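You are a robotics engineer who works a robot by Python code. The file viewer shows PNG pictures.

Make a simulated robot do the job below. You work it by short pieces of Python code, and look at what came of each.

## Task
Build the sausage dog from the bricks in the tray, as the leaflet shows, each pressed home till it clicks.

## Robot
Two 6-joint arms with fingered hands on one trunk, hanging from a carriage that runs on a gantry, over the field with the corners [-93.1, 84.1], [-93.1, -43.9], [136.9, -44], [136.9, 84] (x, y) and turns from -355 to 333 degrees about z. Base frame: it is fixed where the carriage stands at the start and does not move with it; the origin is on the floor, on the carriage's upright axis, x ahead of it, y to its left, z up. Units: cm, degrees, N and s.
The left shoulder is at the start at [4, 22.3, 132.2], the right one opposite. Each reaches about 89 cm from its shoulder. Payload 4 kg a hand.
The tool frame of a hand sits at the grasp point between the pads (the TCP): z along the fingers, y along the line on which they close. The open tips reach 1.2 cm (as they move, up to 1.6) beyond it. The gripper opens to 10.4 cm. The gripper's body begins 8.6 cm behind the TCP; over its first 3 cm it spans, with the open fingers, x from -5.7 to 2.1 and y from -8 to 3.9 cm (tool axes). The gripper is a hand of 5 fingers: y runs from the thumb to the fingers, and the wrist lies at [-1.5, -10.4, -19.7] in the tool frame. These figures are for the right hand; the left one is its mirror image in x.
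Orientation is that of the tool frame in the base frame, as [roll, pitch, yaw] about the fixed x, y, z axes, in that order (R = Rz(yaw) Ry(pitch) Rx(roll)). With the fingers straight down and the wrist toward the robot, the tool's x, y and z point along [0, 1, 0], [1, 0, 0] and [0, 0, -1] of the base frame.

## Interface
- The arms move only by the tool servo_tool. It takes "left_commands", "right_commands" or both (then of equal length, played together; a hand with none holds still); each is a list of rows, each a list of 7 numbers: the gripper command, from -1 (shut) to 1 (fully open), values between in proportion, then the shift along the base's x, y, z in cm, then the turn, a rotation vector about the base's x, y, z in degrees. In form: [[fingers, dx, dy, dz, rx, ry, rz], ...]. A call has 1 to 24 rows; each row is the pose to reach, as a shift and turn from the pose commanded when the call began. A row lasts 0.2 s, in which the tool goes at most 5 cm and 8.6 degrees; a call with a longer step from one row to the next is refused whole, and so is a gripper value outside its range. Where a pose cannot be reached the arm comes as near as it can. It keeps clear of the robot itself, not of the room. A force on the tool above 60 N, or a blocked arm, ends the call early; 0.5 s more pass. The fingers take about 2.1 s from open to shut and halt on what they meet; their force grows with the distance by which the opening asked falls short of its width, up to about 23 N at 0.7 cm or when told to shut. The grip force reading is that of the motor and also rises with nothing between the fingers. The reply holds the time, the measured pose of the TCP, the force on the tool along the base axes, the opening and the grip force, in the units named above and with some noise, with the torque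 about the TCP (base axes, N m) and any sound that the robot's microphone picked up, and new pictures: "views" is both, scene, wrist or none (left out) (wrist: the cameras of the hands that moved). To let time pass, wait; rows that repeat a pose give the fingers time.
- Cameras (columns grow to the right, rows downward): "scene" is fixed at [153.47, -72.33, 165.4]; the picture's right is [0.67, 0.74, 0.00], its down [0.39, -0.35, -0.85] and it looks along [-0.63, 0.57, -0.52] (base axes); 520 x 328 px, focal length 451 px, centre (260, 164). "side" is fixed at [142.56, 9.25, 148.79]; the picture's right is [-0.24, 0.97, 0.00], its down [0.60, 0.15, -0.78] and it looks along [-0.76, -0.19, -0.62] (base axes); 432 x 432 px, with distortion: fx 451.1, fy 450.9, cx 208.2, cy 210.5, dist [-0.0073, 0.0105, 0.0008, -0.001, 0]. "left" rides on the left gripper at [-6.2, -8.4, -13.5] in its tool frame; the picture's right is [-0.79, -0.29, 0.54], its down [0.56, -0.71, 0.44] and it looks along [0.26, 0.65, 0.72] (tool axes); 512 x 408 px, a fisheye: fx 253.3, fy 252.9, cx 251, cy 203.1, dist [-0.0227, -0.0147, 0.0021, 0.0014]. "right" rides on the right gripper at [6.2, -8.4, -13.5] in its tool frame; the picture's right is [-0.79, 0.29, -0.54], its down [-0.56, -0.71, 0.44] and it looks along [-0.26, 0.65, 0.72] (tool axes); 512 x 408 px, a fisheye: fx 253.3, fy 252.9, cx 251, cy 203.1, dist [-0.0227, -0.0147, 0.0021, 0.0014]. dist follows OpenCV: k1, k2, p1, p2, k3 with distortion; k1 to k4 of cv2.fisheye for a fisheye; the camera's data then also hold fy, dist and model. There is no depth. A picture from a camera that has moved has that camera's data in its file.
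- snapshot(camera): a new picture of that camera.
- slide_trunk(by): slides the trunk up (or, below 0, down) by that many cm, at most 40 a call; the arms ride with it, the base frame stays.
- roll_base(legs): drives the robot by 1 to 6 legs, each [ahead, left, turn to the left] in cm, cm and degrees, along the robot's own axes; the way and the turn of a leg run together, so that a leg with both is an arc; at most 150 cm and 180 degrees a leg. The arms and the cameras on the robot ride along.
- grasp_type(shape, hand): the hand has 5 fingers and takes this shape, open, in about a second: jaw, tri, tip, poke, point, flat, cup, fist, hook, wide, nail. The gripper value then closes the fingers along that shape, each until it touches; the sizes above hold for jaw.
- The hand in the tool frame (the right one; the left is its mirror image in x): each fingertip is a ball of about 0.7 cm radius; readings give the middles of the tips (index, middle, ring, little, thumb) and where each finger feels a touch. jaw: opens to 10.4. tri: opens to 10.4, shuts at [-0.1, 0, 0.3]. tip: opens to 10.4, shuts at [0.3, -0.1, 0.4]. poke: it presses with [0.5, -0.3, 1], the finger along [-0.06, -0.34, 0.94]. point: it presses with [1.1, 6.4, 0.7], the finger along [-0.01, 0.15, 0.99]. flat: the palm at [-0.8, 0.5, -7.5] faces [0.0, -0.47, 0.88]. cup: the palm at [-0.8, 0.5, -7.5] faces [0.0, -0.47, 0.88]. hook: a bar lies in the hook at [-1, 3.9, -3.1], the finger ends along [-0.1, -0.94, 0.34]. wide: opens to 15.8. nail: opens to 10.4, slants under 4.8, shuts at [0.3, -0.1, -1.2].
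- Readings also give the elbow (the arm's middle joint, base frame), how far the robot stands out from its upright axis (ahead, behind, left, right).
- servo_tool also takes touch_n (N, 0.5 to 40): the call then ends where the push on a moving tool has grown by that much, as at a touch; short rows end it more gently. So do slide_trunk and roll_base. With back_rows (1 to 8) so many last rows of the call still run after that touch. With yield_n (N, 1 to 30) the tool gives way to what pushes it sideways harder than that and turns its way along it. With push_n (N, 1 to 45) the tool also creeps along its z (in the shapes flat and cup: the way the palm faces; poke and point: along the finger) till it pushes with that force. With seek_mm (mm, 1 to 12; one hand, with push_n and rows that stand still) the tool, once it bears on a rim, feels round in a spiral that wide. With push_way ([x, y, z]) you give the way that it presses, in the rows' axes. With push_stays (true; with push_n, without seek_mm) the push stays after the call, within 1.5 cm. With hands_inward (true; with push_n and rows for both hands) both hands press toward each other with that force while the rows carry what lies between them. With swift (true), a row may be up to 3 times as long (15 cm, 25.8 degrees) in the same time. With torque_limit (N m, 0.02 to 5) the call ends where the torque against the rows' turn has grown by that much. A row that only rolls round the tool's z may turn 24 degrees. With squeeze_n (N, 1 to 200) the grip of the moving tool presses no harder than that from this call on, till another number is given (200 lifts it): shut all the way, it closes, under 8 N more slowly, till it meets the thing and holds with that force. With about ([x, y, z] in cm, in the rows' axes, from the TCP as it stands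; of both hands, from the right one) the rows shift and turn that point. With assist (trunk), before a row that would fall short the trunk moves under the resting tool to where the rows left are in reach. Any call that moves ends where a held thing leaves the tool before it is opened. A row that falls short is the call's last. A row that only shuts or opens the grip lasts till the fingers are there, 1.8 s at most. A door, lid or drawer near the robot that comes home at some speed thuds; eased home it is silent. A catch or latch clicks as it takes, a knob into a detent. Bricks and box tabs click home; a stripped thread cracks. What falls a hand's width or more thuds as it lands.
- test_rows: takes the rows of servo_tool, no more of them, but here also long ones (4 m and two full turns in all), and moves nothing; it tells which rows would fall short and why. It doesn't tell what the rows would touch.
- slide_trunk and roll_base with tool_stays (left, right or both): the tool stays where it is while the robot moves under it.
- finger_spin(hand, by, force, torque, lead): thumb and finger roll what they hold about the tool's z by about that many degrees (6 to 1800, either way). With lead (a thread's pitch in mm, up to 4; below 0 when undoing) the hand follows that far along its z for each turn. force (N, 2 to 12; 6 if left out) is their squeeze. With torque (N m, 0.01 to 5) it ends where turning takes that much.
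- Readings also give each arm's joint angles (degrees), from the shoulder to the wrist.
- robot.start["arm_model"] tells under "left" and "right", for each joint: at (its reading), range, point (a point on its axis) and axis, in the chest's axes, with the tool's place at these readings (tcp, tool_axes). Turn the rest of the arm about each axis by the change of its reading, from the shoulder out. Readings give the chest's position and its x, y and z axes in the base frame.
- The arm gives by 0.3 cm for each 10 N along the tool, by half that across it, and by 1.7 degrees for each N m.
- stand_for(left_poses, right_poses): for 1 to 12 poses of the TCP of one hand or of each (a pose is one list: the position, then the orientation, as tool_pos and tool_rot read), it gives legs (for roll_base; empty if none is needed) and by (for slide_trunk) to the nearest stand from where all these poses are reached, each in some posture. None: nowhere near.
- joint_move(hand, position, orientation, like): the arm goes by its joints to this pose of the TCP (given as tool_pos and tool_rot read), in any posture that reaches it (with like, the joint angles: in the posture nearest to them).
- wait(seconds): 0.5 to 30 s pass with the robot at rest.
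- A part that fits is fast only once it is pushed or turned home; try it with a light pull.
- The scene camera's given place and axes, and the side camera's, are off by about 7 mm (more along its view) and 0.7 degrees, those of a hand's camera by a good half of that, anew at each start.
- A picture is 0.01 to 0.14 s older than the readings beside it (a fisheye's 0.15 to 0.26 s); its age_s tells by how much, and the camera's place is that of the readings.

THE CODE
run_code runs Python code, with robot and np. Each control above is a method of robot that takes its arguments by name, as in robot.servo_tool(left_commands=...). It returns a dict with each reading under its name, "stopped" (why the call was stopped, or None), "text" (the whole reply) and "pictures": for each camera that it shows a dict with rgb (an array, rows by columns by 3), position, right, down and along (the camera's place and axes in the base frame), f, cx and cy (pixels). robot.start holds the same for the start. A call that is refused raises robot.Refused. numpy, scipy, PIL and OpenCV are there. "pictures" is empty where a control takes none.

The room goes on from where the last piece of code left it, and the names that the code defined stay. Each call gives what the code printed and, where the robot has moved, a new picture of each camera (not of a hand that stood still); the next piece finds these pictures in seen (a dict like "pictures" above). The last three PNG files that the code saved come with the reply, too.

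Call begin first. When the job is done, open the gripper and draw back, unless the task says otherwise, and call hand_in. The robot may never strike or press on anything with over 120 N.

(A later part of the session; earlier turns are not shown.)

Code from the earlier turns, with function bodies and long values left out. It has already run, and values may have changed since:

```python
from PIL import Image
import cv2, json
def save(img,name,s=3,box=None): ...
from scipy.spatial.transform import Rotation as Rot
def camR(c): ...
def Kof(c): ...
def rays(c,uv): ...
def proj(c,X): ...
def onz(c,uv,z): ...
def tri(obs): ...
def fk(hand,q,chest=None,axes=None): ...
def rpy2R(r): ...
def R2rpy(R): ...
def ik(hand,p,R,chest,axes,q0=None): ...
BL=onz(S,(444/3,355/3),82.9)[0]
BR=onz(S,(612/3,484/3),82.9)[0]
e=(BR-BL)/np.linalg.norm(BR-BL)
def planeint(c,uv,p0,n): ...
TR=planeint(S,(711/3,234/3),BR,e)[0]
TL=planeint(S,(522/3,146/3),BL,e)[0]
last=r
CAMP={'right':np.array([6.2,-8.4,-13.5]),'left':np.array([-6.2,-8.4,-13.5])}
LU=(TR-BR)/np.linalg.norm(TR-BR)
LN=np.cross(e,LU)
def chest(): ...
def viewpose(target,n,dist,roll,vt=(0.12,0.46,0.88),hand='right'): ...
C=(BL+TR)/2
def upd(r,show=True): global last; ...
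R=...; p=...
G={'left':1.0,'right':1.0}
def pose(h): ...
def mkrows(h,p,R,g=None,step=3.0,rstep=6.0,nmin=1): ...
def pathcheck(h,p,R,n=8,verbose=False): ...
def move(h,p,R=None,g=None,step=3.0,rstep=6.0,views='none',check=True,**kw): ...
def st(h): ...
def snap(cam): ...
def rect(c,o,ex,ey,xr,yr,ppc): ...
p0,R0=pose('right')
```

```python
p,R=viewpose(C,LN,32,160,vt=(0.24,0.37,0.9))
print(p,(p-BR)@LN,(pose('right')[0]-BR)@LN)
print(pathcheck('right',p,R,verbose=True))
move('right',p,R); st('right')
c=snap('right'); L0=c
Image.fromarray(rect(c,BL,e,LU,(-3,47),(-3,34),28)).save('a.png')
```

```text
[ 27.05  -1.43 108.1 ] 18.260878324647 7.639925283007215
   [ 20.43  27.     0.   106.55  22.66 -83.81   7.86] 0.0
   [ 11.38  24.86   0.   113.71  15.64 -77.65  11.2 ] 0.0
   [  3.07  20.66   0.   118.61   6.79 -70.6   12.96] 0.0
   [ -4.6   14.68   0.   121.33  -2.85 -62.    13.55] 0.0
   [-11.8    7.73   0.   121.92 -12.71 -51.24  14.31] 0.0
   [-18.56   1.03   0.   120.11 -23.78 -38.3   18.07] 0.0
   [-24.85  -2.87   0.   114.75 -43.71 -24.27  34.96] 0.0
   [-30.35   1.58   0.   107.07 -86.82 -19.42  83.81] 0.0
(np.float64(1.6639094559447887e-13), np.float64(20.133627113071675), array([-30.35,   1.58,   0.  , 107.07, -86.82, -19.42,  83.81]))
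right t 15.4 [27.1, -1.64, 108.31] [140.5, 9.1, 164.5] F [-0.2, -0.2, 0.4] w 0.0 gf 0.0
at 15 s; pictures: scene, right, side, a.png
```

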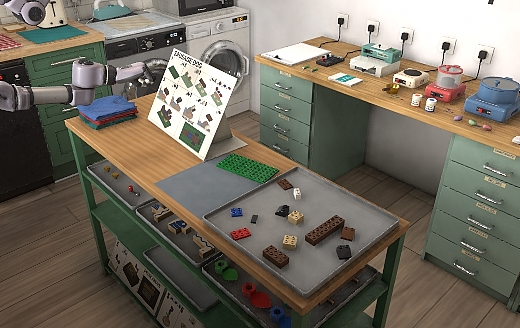

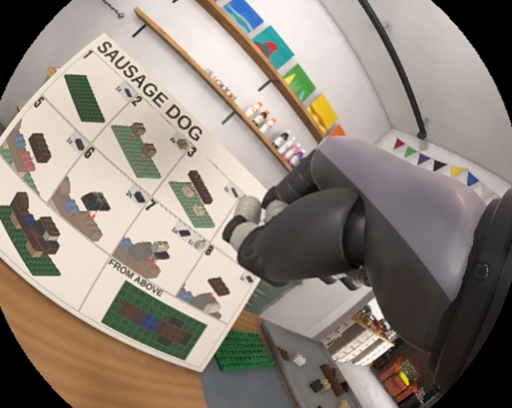

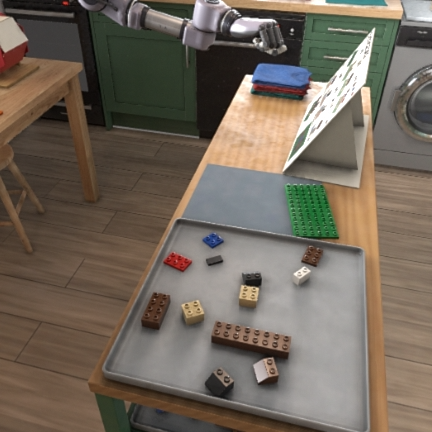

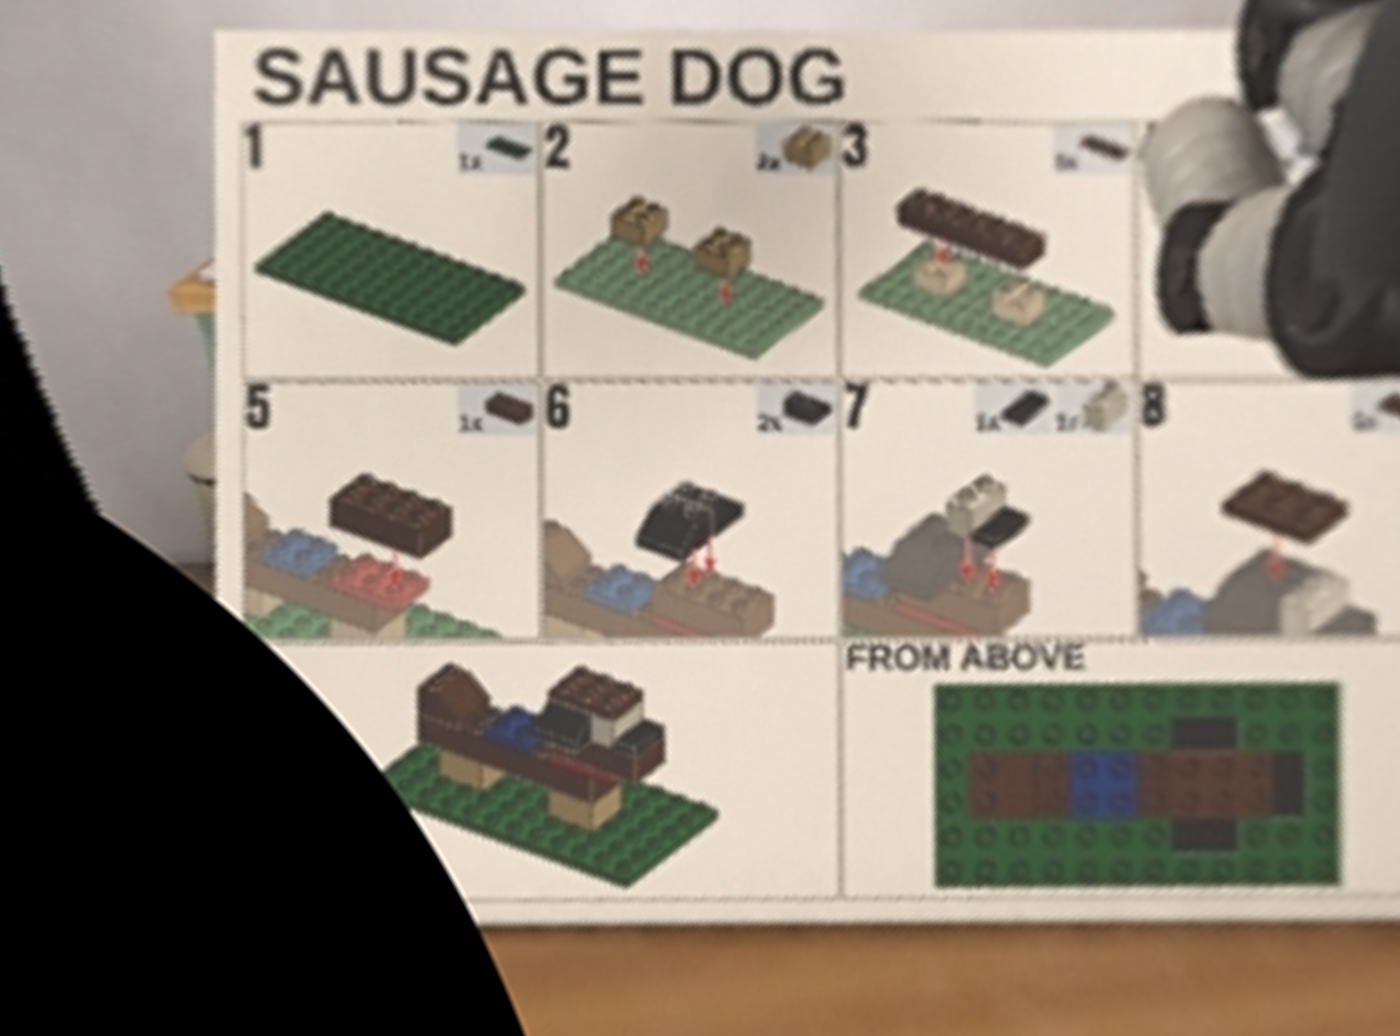

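```python
c=snap('right'); L0=c
print({a:b for a,b in c.items() if a!='rgb'}); print(last['text'])
p,R=pose('right'); print(p+R@CAMP['right'])
im=np.array(c['rgb']).copy(); im=cv2.resize(im,None,fx=3,fy=3,interpolation=cv2.INTER_CUBIC)
for X in [BL,BR,TL,TR,[46.67,5.18,83.32],[65.2,9.29,82.88],[63.24,19.01,83.07],[65.56,25.07,83.5]]:
    u=proj(c,X); print(X,u); cv2.circle(im,tuple(((u+.5)*3).astype(int).tolist()),5,(255,0,0),2)
Image.fromarray(im).save('a.png')
```

```text
{'position': array([ 16.27, -14.42, 112.47]), 'right': array([ 0.63, -0.3 ,  0.72]), 'down': array([ 0.58, -0.44, -0.69]), 'along': array([ 0.52,  0.85, -0.1 ]), 'f': 253.3, 'cx': 251.0, 'cy': 203.1, 'fy': 252.9, 'dist': array([-0.02, -0.01,  0.  ,  0.  ]), 'model': 'fisheye', 'age_s': 0.242}
t: 15.4
left_tool_pos: [-34.21, 10.19, 132.93]
left_tool_rot: [179.9, 0.1, -177.9]
left_ft_force: [0.3, 0.7, -0.2]
left_ft_torque: [-0.04, 0.0, -0.01]
left_gripper_width: 10.36
left_grip_force: 0.0
left_shape: jaw
left_fingertips: [[-1.03, 5.8, 0.29], [1.0, 5.91, 0.41], [3.15, 5.91, 0.02], [5.53, 5.49, -1.8], [0.0, -5.82, 0.19]]
left_joint angles: [35.2, 11.9, 0.0, 118.1, 13.2, -115.6, 6.3]
left_elbow: [-30.89, -17.37, 125.99]
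right_tool_pos: [27.1, -1.64, 108.31]
right_tool_rot: [140.5, 9.1, 164.5]
right_ft_force: [-0.2, -0.2, 0.4]
right_ft_torque: [-0.01, 0.0, -0.03]
right_gripper_width: 0.0
right_grip_force: 0.0
right_shape: fist
right_fingertips: [[0.73, -0.54, -5.7], [-1.0, -0.71, -5.82], [-2.6, -1.12, -6.29], [-4.19, -1.11, -6.69], [1.96, 1.85, -1.96]]
right_joint angles: [-30.6, 0.6, 0.0, 107.5, -86.3, -19.4, 82.1]
right_elbow: [22.35, -52.33, 120.93]
right joints allow a turn about the tool's z of: [30.0, -10.0]
trunk travel left (down, up): [-77.3, 2.7]
robot x, y, heading: [-0.7, -42.08, 91.7]
stands out: [61.2, 16.9, 37.9, 33.3]
chest position: [-0.75, -42.23, 151.9]
chest axes: [[-0.0357, 0.9994, 0.0001], [-0.9994, -0.0357, 0.0], [0.0, -0.0001, 1.0]]
[ 16.4  -14.31 112.34]
[-3.96  7.81 82.9 ] [-58.89 194.49]
[39.84  4.51 82.9 ] [172.27 368.93]
[ -2.81  23.01 109.52] [75.27 26.96]
[ 40.99  19.65 110.21] [272.86 208.86]
[46.67, 5.18, 83.32] [205.37 372.79]
[65.2, 9.29, 82.88] [260.81 369.78]
[63.24, 19.01, 83.07] [243.84 336.5 ]
[65.56, 25.07, 83.5] [244.18 320.19]
at 15 s; pictures: a.png
```

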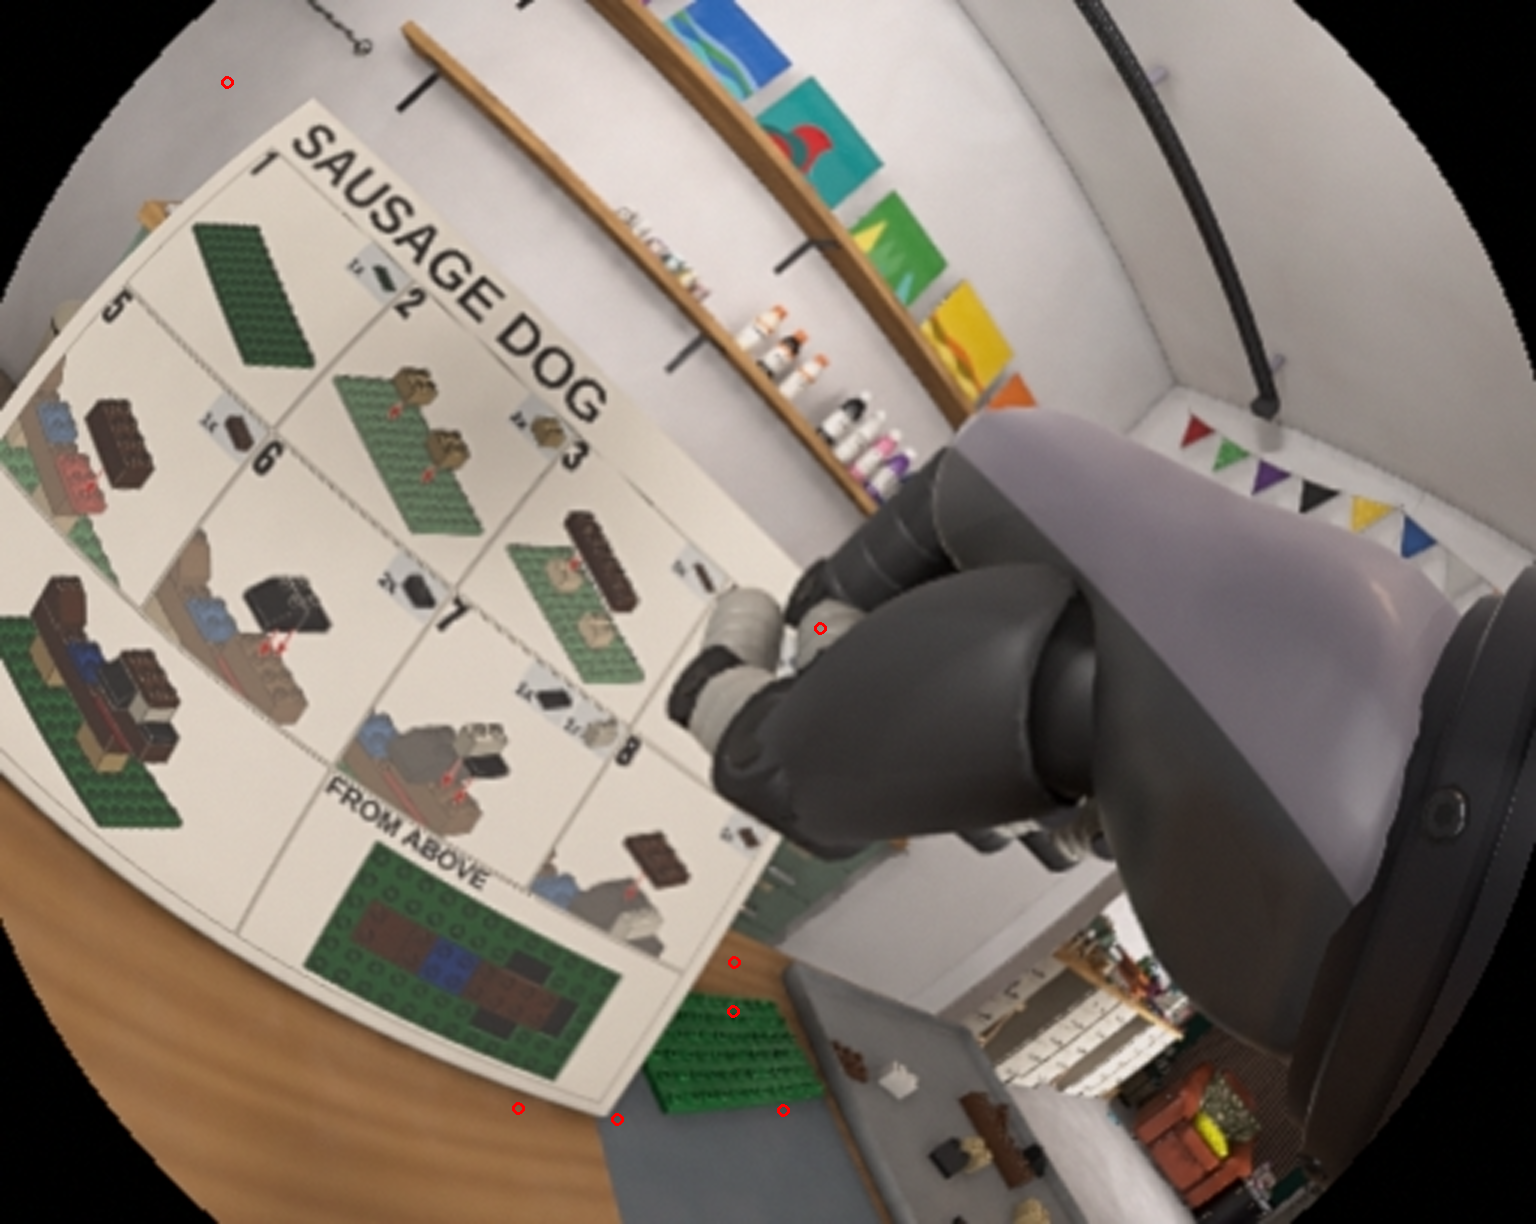

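```python
p,R=pose('right')
move('right',p+e*14,R); st('right'); robot.wait(seconds=0.5)
L1=snap('right')
sift=cv2.SIFT_create()
def feats(c,s=2):
    g=cv2.cvtColor(np.asarray(c['rgb']),cv2.COLOR_RGB2GRAY); g=cv2.resize(g,None,fx=s,fy=s,interpolation=cv2.INTER_CUBIC)
    k,d=sift.detectAndCompute(g,None); return (np.array([x.pt for x in k])+.5)/s-.5,d
def match(a,b,ratio=.7):
    ka,da=feats(a); kb,db=feats(b)
    m=cv2.BFMatcher().knnMatch(da,db,k=2)
    m=[x for x,y in m if x.distance<ratio*y.distance]
    return np.array([ka[x.queryIdx] for x in m]),np.array([kb[x.trainIdx] for x in m])
ua,ub=match(L0,L1)
Xs=[]
for a,b in zip(ua,ub):
    if np.linalg.norm(a-b)<20: continue
    X,er=tri([(L0,a),(L1,b)])
    if abs((X-BR)@LN)<8 and np.abs(er).max()<2: Xs.append(X)
Xs=np.array(Xs); print(len(Xs))
for it in range(4):
    m=Xs.mean(0); n=np.linalg.svd(Xs-m)[2][2]; d=(Xs-m)@n; Xs=Xs[np.abs(d)<2.2*d.std()]
n=n*np.sign(n@LN); print(m,n,d.std(),(m-BR)@LN)
LN2,LM=n,m
print('BR',planeint(L0,(607/3,1116/3),m,n),'TL',planeint(L0,(313/3,99/3),m,n))
```

```text
right t 16.9 [41.13, -2.45, 108.31] [140.5, 8.7, 164.7] F [0.5, -0.1, -0.8] w 0.0 gf 0.0
187
[25.78 13.48 99.35] [-0.07 -0.86  0.5 ] 0.10895727826932147 1.103181912790435
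BR [[44.04  3.92 85.23]] TL [[  2.44  22.39 111.66]]
at 17 s; pictures: scene, right, side
```

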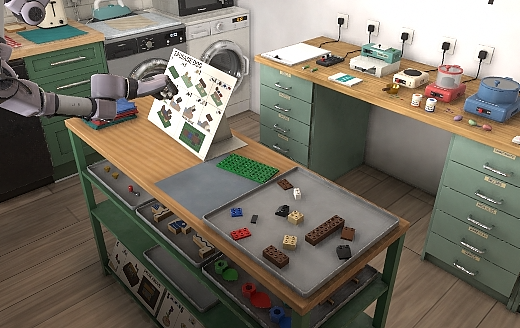

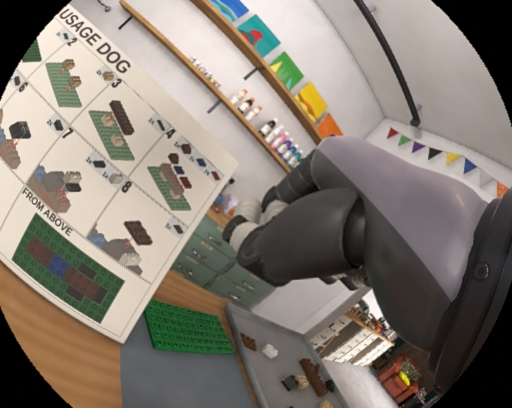

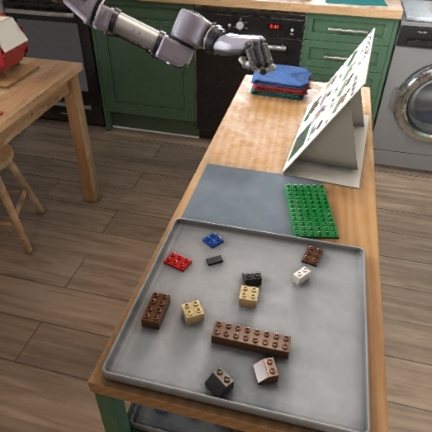

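```python
LN=LN2; e=np.cross([0,0,1],LN); e/=np.linalg.norm(e); e*=np.sign(e[0]); LU=np.cross(LN,e)
BR=np.array([44.04,3.92,85.23]); BL=BR-e*44
print(e,LU)
LV={}
def lookleaf(x,y,dist=19,roll=170):
    p,R=viewpose(BL+e*x+LU*y,LN,dist,roll,vt=(0.24,0.37,0.9))
    move('right',p,R,step=2); robot.wait(seconds=0.5)
    cs=[snap('right') for _ in range(3)]
    c=dict(cs[0]); c['rgb']=np.mean([k['rgb'] for k in cs],0).astype(np.uint8); LV[(x,y)]=c
    return c
c=lookleaf(37,21); st('right')
Image.fromarray(rect(c,BL,e,LU,(21,45),(9,30),55)).save('a.png')
c=lookleaf(24,23); st('right')
Image.fromarray(rect(c,BL,e,LU,(10,34),(9,30),55)).save('b.png')
```

```text
[ 1.   -0.08  0.  ] [0.04 0.5  0.87]
right t 19.4 [47.55, 10.05, 107.05] [143.3, 0.3, 159.7] F [0.4, 0.5, 0.1] w 0.0 gf 0.0
right t 21.7 [34.84, 12.38, 108.94] [143.1, 0.4, 159.6] F [0.0, 0.1, -1.0] w 0.0 gf 0.1
at 22 s; pictures: scene, right, side, a.png, b.png
```

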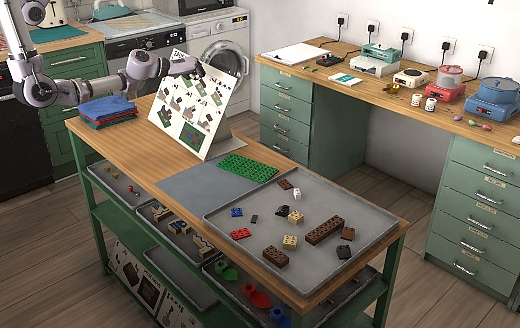

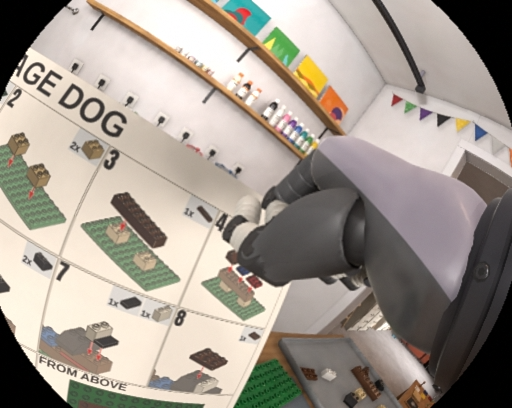

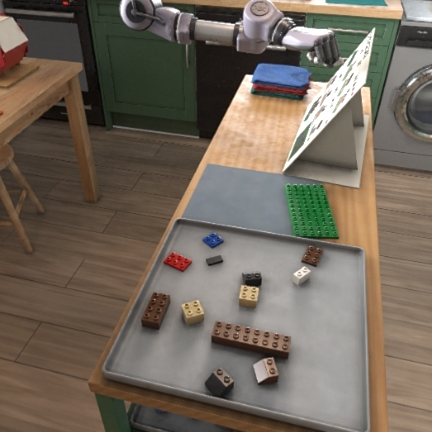

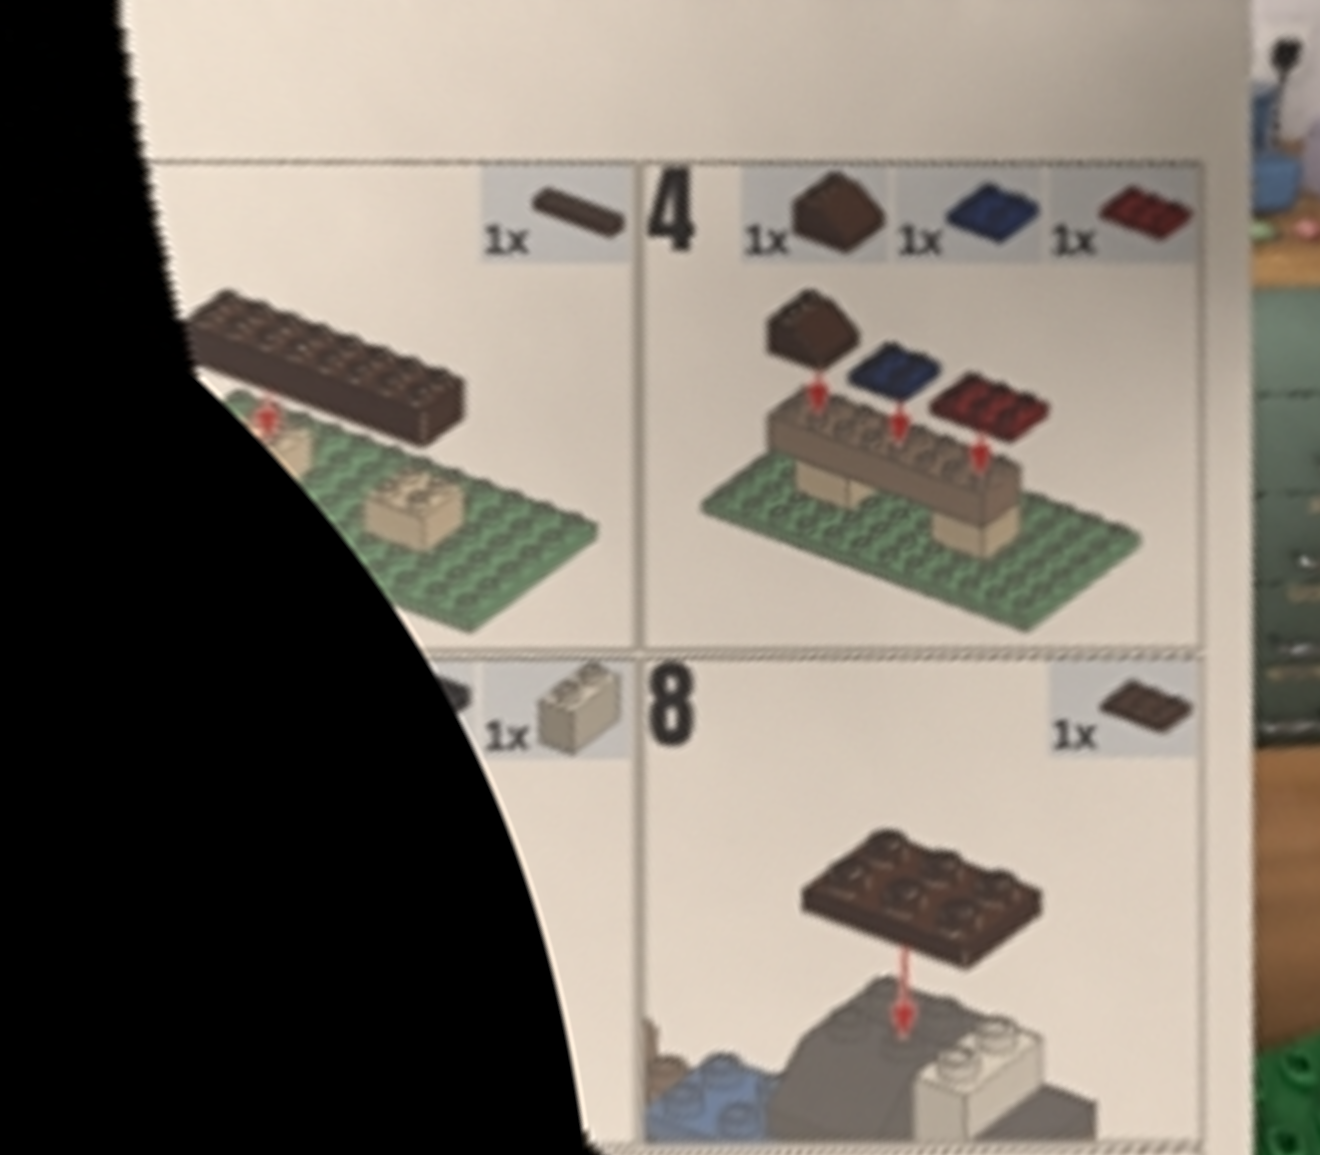

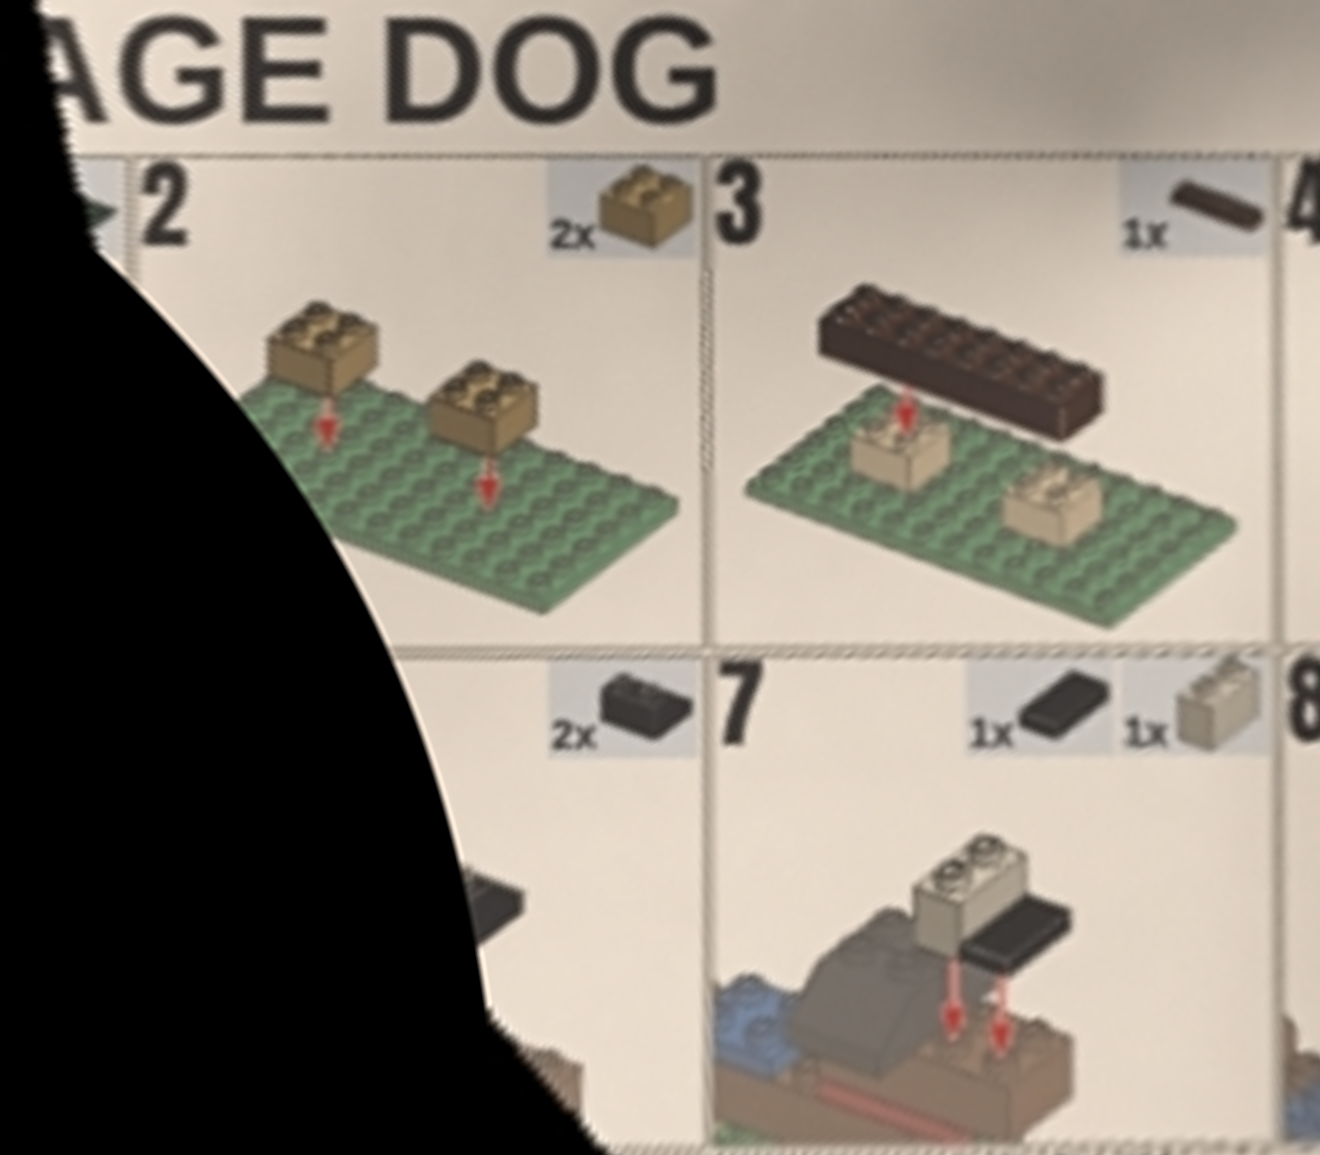

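```python
c=lookleaf(29,8); st('right')
Image.fromarray(rect(c,BL,e,LU,(20,44),(0,20),55)).save('a.png')
c=lookleaf(11,7,dist=20); st('right')
Image.fromarray(rect(c,BL,e,LU,(2,22),(0,20),60)).save('b.png')
c=lookleaf(9,15,dist=20); st('right')
Image.fromarray(rect(c,BL,e,LU,(0,24),(9,29),55)).save('c.png')
```

```text
right t 24.3 [39.0, 4.29, 95.62] [143.1, 0.4, 159.6] F [0.1, 0.2, 0.1] w 0.0 gf 0.2
right t 27.0 [21.0, 4.7, 95.72] [142.9, 0.0, 159.4] F [0.6, 0.8, 0.9] w 0.0 gf 0.0
right t 28.7 [19.34, 8.25, 102.6] [143.2, 0.3, 160.2] F [0.7, 0.5, 0.6] w 0.0 gf 0.1
at 29 s; pictures: scene, right, side, a.png, b.png, c.png
```

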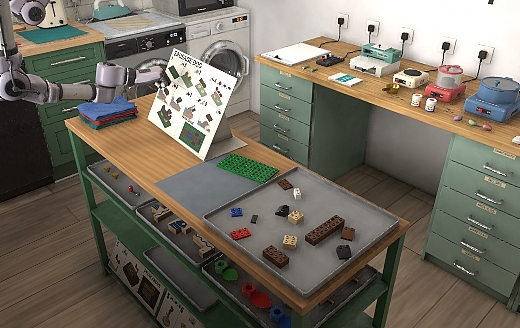

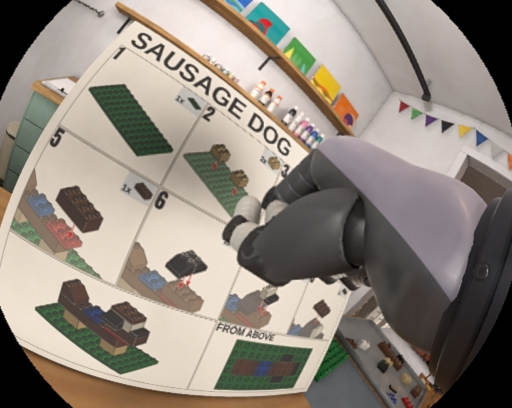

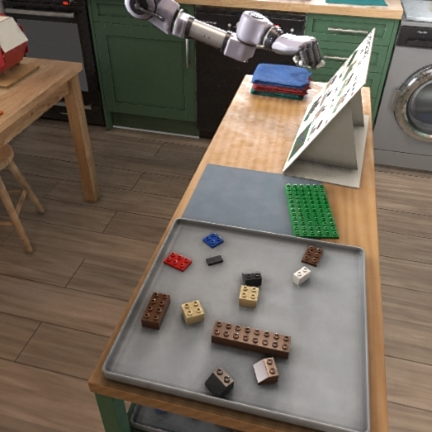

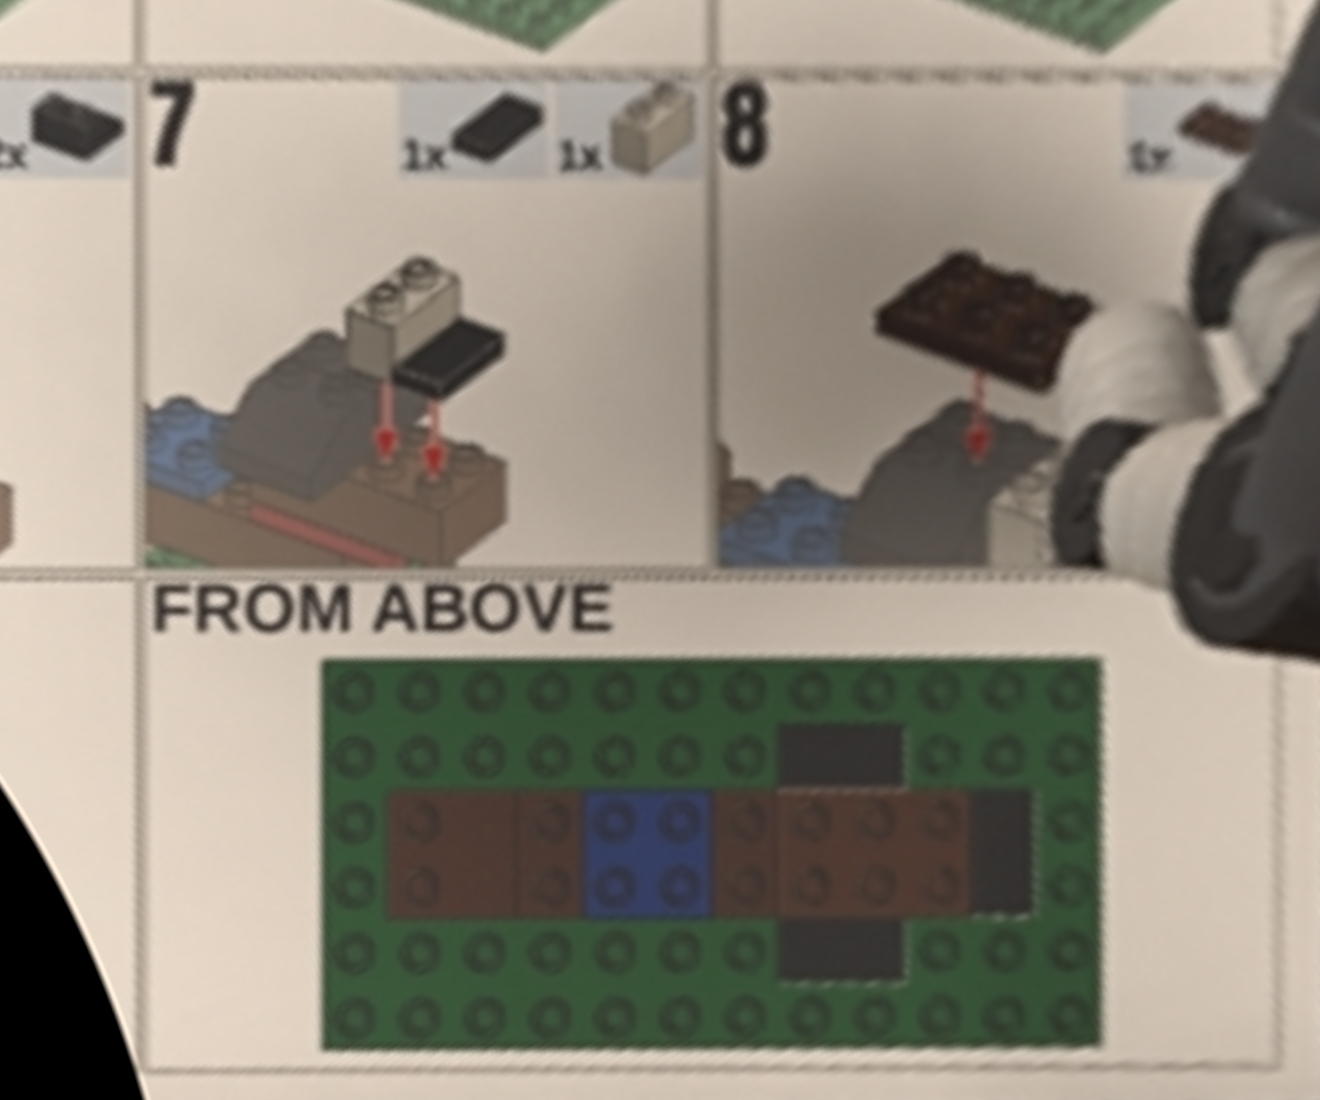

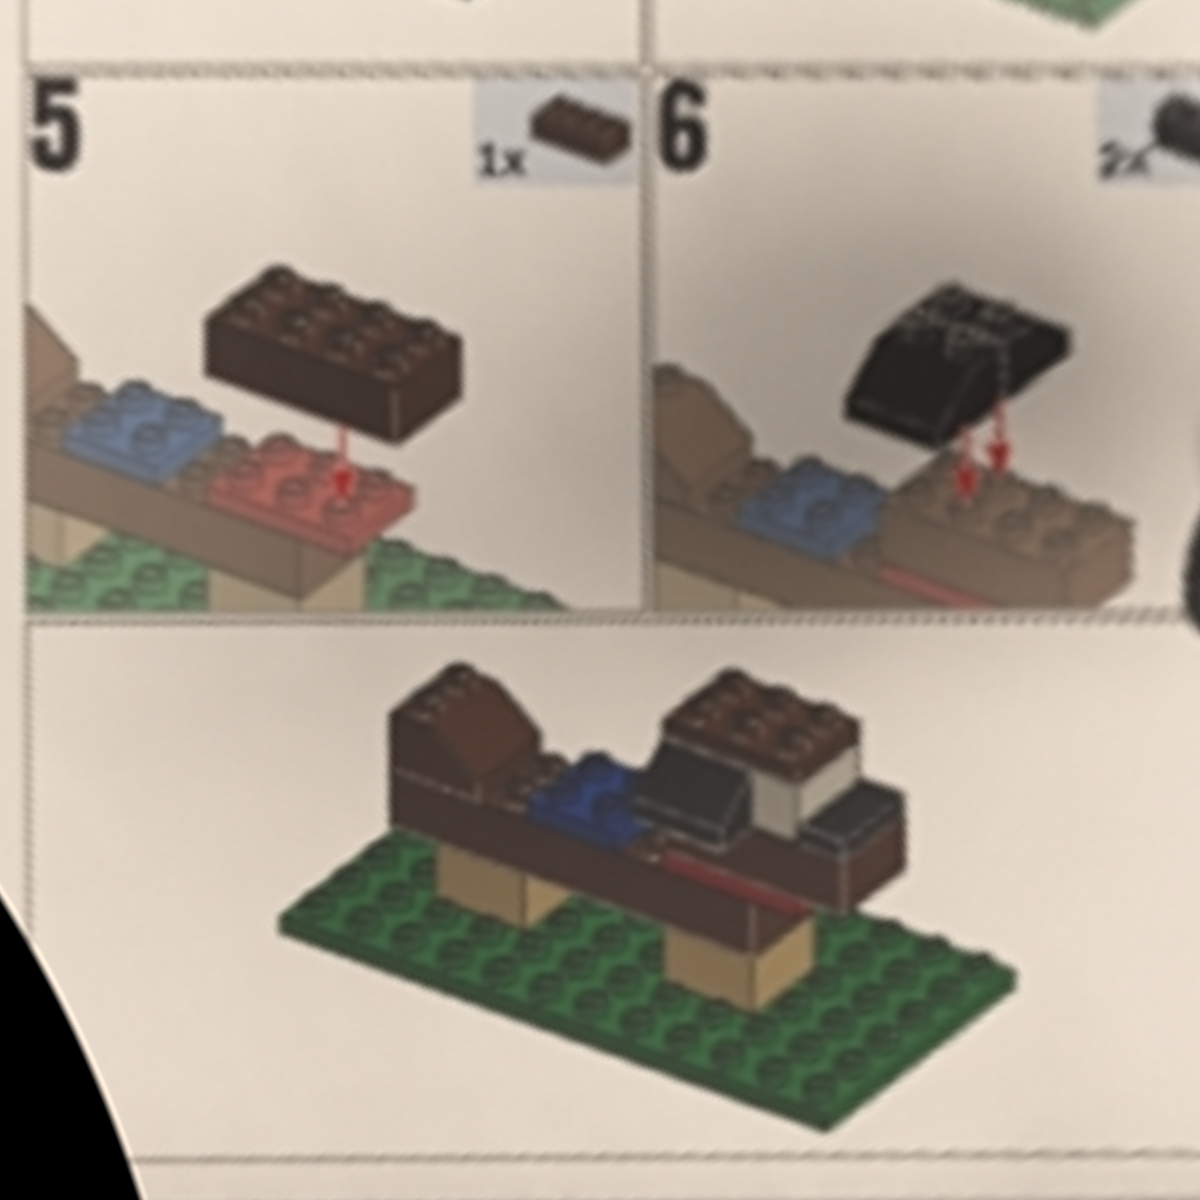

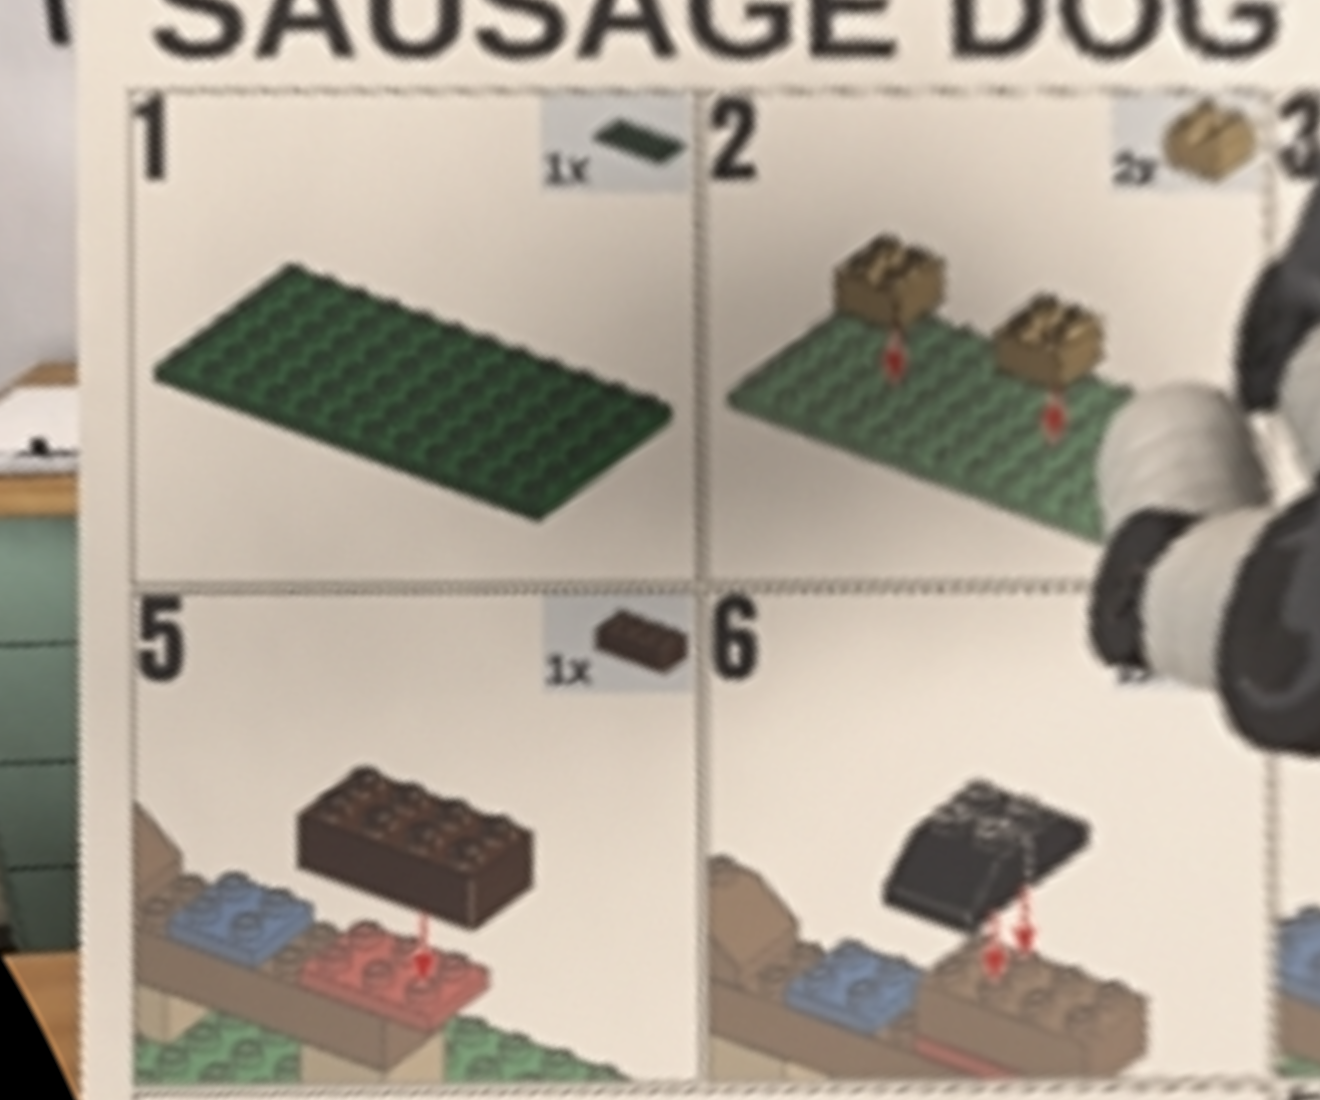

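```python
p,R=viewpose(C+e*6,LN,33,165,vt=(0.24,0.37,0.9))
move('right',p,R); st('right')
def Rdown(a):  # tool y along base azimuth a (deg), z down
    y=np.array([np.cos(np.radians(a)),np.sin(np.radians(a)),0]); z=np.array([0,0,-1.]); return np.c_[np.cross(y,z),y,z]
def hd(a): a=np.radians(a); return np.array([[np.cos(a),np.sin(a),0],[-np.sin(a),np.cos(a),0],[0,0,1]])
for bx,bz,bh in [(58,140,90),(58,148,90),(65,145,100)]:
  print('stand',bx,bz,bh)
  for nm,pp in [('tail',(52,10,90)),('head',(63,12,93)),('blue',(76,-7,86)),('red',(84,-12,86)),('2x4',(95,-12,86)),('slope',(107,0,86)),('body',(98,5,86)),('brpl',(74,14,86))]:
    s=''
    for a in range(0,271,15):
        q,err,mg=ik('right',np.array(pp),Rdown(a),np.array([bx,-43,bz]),hd(bh))
        s+=' %3d'%mg if err<0.05 else '   -'
    print('%6s'%nm,s)
  print('      ',''.join(' %3d'%a for a in range(0,271,15)))
```

```text
right t 31.0 [33.29, -3.18, 107.64] [141.9, 4.6, 161.9] F [0.6, 0.8, 0.3] w 0.0 gf 0.1
stand 58 140 90
  tail    -   -   -   -   -   -   -   -   -   -   -   -   -   -   -   -   -   -   -
  head    -   -   -   -   -   -   -   -   -   1   5   7   9   9   9   -   -   -   -
  blue    -   -   -   -   -   -   2   8  14  19  23  24  15   6   -   -   -   -   -
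   red    1   1   2   5   8  13  20  22  22  23  26  29  22  11   0   -   -   -   -
   2x4   21  22  25  29  29  28  27  27  28  31  34  38  32  18   6   -   -   -   -
 slope   30  38  42  46  51  51  51  54  59  51  39  27  18  13   -   -   -   -   -
  body   25  26  28  31  35  39  43  48  51  47  37  28  19  13  15   -   -   -   -
  brpl    3   3   3   3   4   6   8  12  15  18  20  22  22   -   -   -   -   -   -
          0  15  30  45  60  75  90 105 120 135 150 165 180 195 210 225 240 255 270
stand 58 148 90
  tail    -   -   -   -   -   -   -   -   -   -   -   0   1   -   -   -   -   -   -
  head    -   -   -   -   -   -   -   -   1   5   7   9  11  11   -   -   -   -   -
  blue    -   -   -   0   2   4   7  12  16  20  23  24  24  18  11   6   3   2   -
   red    6   7   8  10  13  16  21  26  31  35  38  39  29  19  10   3   -   -   -
   2x4   22  23  25  28  31  36  38  39  41  44  49  43  32  21  12   5   1   -   -
 slope   35  36  38  41  44  48  52  55  57  52  36   -   -   -   -   -   -   -   -
  body   25  26  27  30  32  35  39  43  45  47  45  27   -   -   -   -   -   -   -
  brpl    -   -   6   7   8   9  11  14  17  19  21   -   -   -   -   -   -   -   -
          0  15  30  45  60  75  90 105 120 135 150 165 180 195 210 225 240 255 270
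stand 65 145 100
  tail    -   -   -   -   -   -   -   -   -   -   -   0   2   3   -   -   -   -   -
  head    -   -   -   -   -   -   -   -   0   4   7  10  12  12  12   -   -   -   -
  blue    -   -   -   -   -   -   0   4  10  15  19  22  23  18  10   3   -   -   -
   red    1   0   1   2   5   8  12  18  24  28  29  31  34  23  12   3   -   -   -
   2x4   17  18  20  22  26  28  27  26  27  28  32  36  40  33  20   9   0   -   -
 slope   30  39  41  44  46  44  43  43  45  50  56  44  32  22  14   9   6   -   -
  body   26  27  28  31  34  37  42  46  51  54  51  41  30  21  14  11   9   3   -
  brpl    -   6   6   6   7   9  11  13  17  20  23  24  25  21   -   -   -   -   -
          0  15  30  45  60  75  90 105 120 135 150 165 180 195 210 225 240 255 270
at 31 s; pictures: scene, right, side
```

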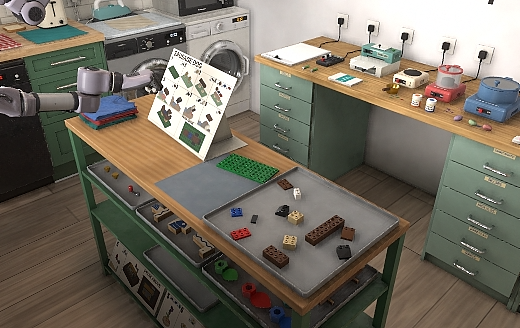

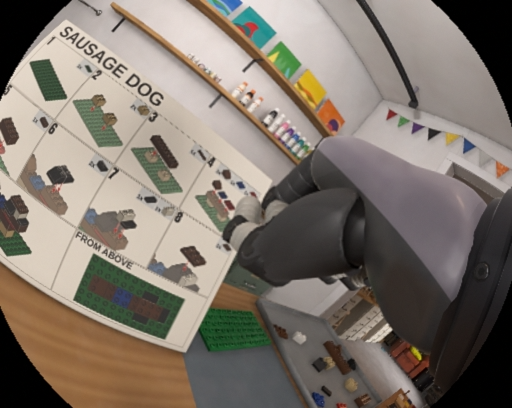

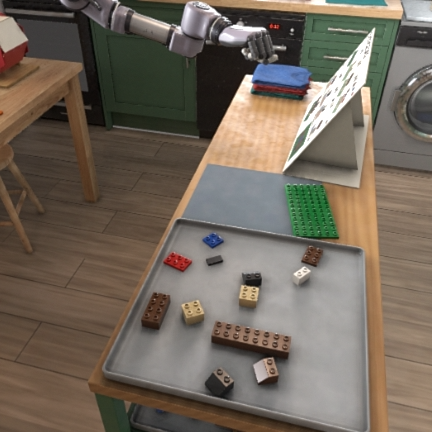

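```python
for bx,by,bz,bh in [(35,-35,140,90),(55,-40,140,120),(45,-35,138,105)]:
  print('stand',bx,by,bz,bh)
  for nm,pp in [('tail',(52,10,90)),('head',(63,12,93)),('headup',(63,12,104)),('blue',(76,-7,86)),('red',(84,-12,86)),('2x4',(95,-12,86)),('slope',(107,0,86)),('body',(98,5,86)),('brpl',(74,14,86))]:
    s=''
    for a in range(0,271,15):
        q,err,mg=ik('right',np.array(pp),Rdown(a),np.array([bx,by,bz]),hd(bh))
        s+=' %3d'%mg if err<0.05 else '   -'
    print('%6s'%nm,s)
  print('      ',''.join(' %3d'%a for a in range(0,271,15)))
```

```text
stand 35 -35 140 90
  tail    -   -   -   -   -   -   2   7  13  17  21  19  11   3   -   -   -   -   -
  head    9   9   9  11  14  19  25  31  34  34  28  19  10   1   -   -   -   -   -
headup    6   6   6   8  12  18  20  19  21  22  17  10   1   -   -   -   -   -   -
  blue   26  31  32  30  29  26  24  23  24  27  33  40  39  24  11   0   -   -   -
   red   30  29  23  18  13  10   -   7   -  14  21  30  37  33  20  10   1   -   -
   2x4   30  24  17  12   8   -   -   -  14  29  38  41  29  19  12   7   3   -   -
 slope   52  61  56  53  53  56  46   -   -   -   -   -   -   -   -   -   -   -   -
  body   41  50  59  57  55  55  58  62  49   -   -   -   -   -   -   -   -   -   -
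  brpl   24  25  27  29  33  37  41  46  49  46  37  27  19  14   -   -   -   -   -
          0  15  30  45  60  75  90 105 120 135 150 165 180 195 210 225 240 255 270
stand 55 -40 140 120
  tail    4   3   2   1   1   2   4   8  13  18  24  28  28  20  12   3   -   -   -
  head    -   8  14  15  16  20  24  26  24  25  26  29  34  27  15   4   -   -   -
headup    -   -   3  10  15  18  14  11   9  10  12  16  20  26  13   0   -   -   -
  blue   12  15  15  17  20  17  13  11   9   8   7   8  11  17  24  26  24   9   -
   red   17  19  14   9   5   0   -   -   -   -   -   -   -   -   -   6  14  20  17
   2x4    8   4   -   -   -   -   -   -   -   -   -   -   -   -   -   -   -   -   3
 slope    3   -   -   -   -   -   -   -   -   -   -   2  18  28  27  21  14   8   2
  body   25  23  17  10   3   -   -   -   -   -   -   6  23  31  38  29  22  16  10
  brpl    9  17  26  33  36  41  39  38  38  39  42  46  49  36  23  12   3   -   -
          0  15  30  45  60  75  90 105 120 135 150 165 180 195 210 225 240 255 270
stand 45 -35 138 105
  tail    -   -   -   -   -   -   -   2   8  14  20  23  16   7   -   -   -   -   -
  head    6   8   8   9  11  16  22  20  20  21  24  28  23  12   1   -   -   -   -
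headup    -   3   5   5   8  12   9   6   6   8  11  15  20   9   -   -   -   -   -
  blue   18  21  22  21  16  12   9   6   4   2   1   2  11  20  26  27  12   -   -
   red   20  15   9   3   -   -   -   -   -   -   -   -   -   -   -   9  19  25  11
   2x4    3   -   -   -   -   -   -   -   -   -   -   -   -   -   -   0   4   9  13
 slope   16   4   -   -   -   -   -   -   -  10  28  34  20   -   -   -   -   -   -
  body   29  32  24  16   8   1   -   -   -  12  29  42  36  24  15   8   3   0   -
  brpl   14  23  29  31  35  37  36  35  36  39  43  45  33  20   9   0   -   -   -
          0  15  30  45  60  75  90 105 120 135 150 165 180 195 210 225 240 255 270
at 31 s; pictures: none, as the robot has not moved
```

```python
upd(robot.roll_base(legs=[[-1,-33,0]])); print(last['robot x, y, heading']); st('right')
print(pathcheck('right',[68,2,117],Rdown(100),verbose=True))
move('right',[68,2,117],Rdown(100))
upd(robot.slide_trunk(by=-12)); 
upd(robot.grasp_type(shape='tri',hand='right')); print(last['text'])
```

```text
[31.91, -41.92, 92.5]
right t 33.2 [65.5, -2.51, 107.84] [142.0, 4.7, 162.3] F [-0.1, -0.3, -0.6] w 0.0 gf 0.0
   [-32.31  12.39   0.   114.48 -50.4  -25.59  61.33] 0.0
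   [-30.48  13.8    0.   121.23 -28.21 -32.89  39.23] 0.0
   [-28.46  18.65   0.   125.91 -14.71 -41.74  30.27] 0.0
   [-26.22  25.13   0.   128.99  -4.36 -49.76  27.22] 0.0
   [-23.77  32.43   0.   130.83   5.32 -56.27  26.79] 0.0
   [-21.03  39.92   0.   131.62  15.26 -61.11  27.2 ] 0.0
   [-17.68  46.65   0.   131.39  25.67 -64.77  26.94] 0.0
   [-13.13  51.28   0.   130.14  36.2  -68.69  24.72] 0.0
(np.float64(1.4230648828127244e-10), np.float64(12.382062807505008), array([-13.13,  51.28,   0.  , 130.14,  36.2 , -68.69,  24.72]))
t: 38.4
left_tool_pos: [-2.0, 10.06, 121.03]
left_tool_rot: [179.9, 0.1, -177.5]
left_ft_force: [0.5, -0.2, 0.2]
left_ft_torque: [0.02, 0.0, 0.01]
left_gripper_width: 10.36
left_grip_force: 0.0
left_shape: jaw
left_fingertips: [[-1.03, 5.8, 0.29], [1.0, 5.91, 0.41], [3.15, 5.91, 0.02], [5.53, 5.49, -1.8], [0.0, -5.82, 0.19]]
left_joint angles: [35.2, 12.0, 0.0, 118.1, 13.3, -115.6, 6.3]
left_elbow: [1.49, -17.46, 114.27]
right_tool_pos: [68.14, 2.0, 104.83]
right_tool_rot: [-179.9, -0.1, -170.2]
right_ft_force: [-0.4, 0.9, 0.0]
right_ft_torque: [0.0, -0.02, 0.0]
right_gripper_width: 9.21
right_grip_force: 0.1
right_shape: tri
right_fingertips: [[0.96, 5.15, 0.49], [-0.98, 4.97, 0.37], [-2.65, -0.83, -5.56], [-4.18, -1.03, -6.3], [0.31, -5.61, 0.33]]
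right_joint angles: [-13.3, 51.1, 0.0, 129.9, 36.1, -68.5, 24.7]
right_elbow: [80.92, -37.7, 118.28]
trunk travel left (down, up): [-65.3, 14.7]
robot x, y, heading: [31.91, -42.26, 92.7]
stands out: [61.2, 9.4, 37.9, 57.3]
chest position: [32.06, -42.07, 139.93]
chest axes: [[-0.0436, 0.999, 0.0], [-0.999, -0.0436, 0.0], [0.0, 0.0, 1.0]]
at 38 s; pictures: scene, right, left, side
```

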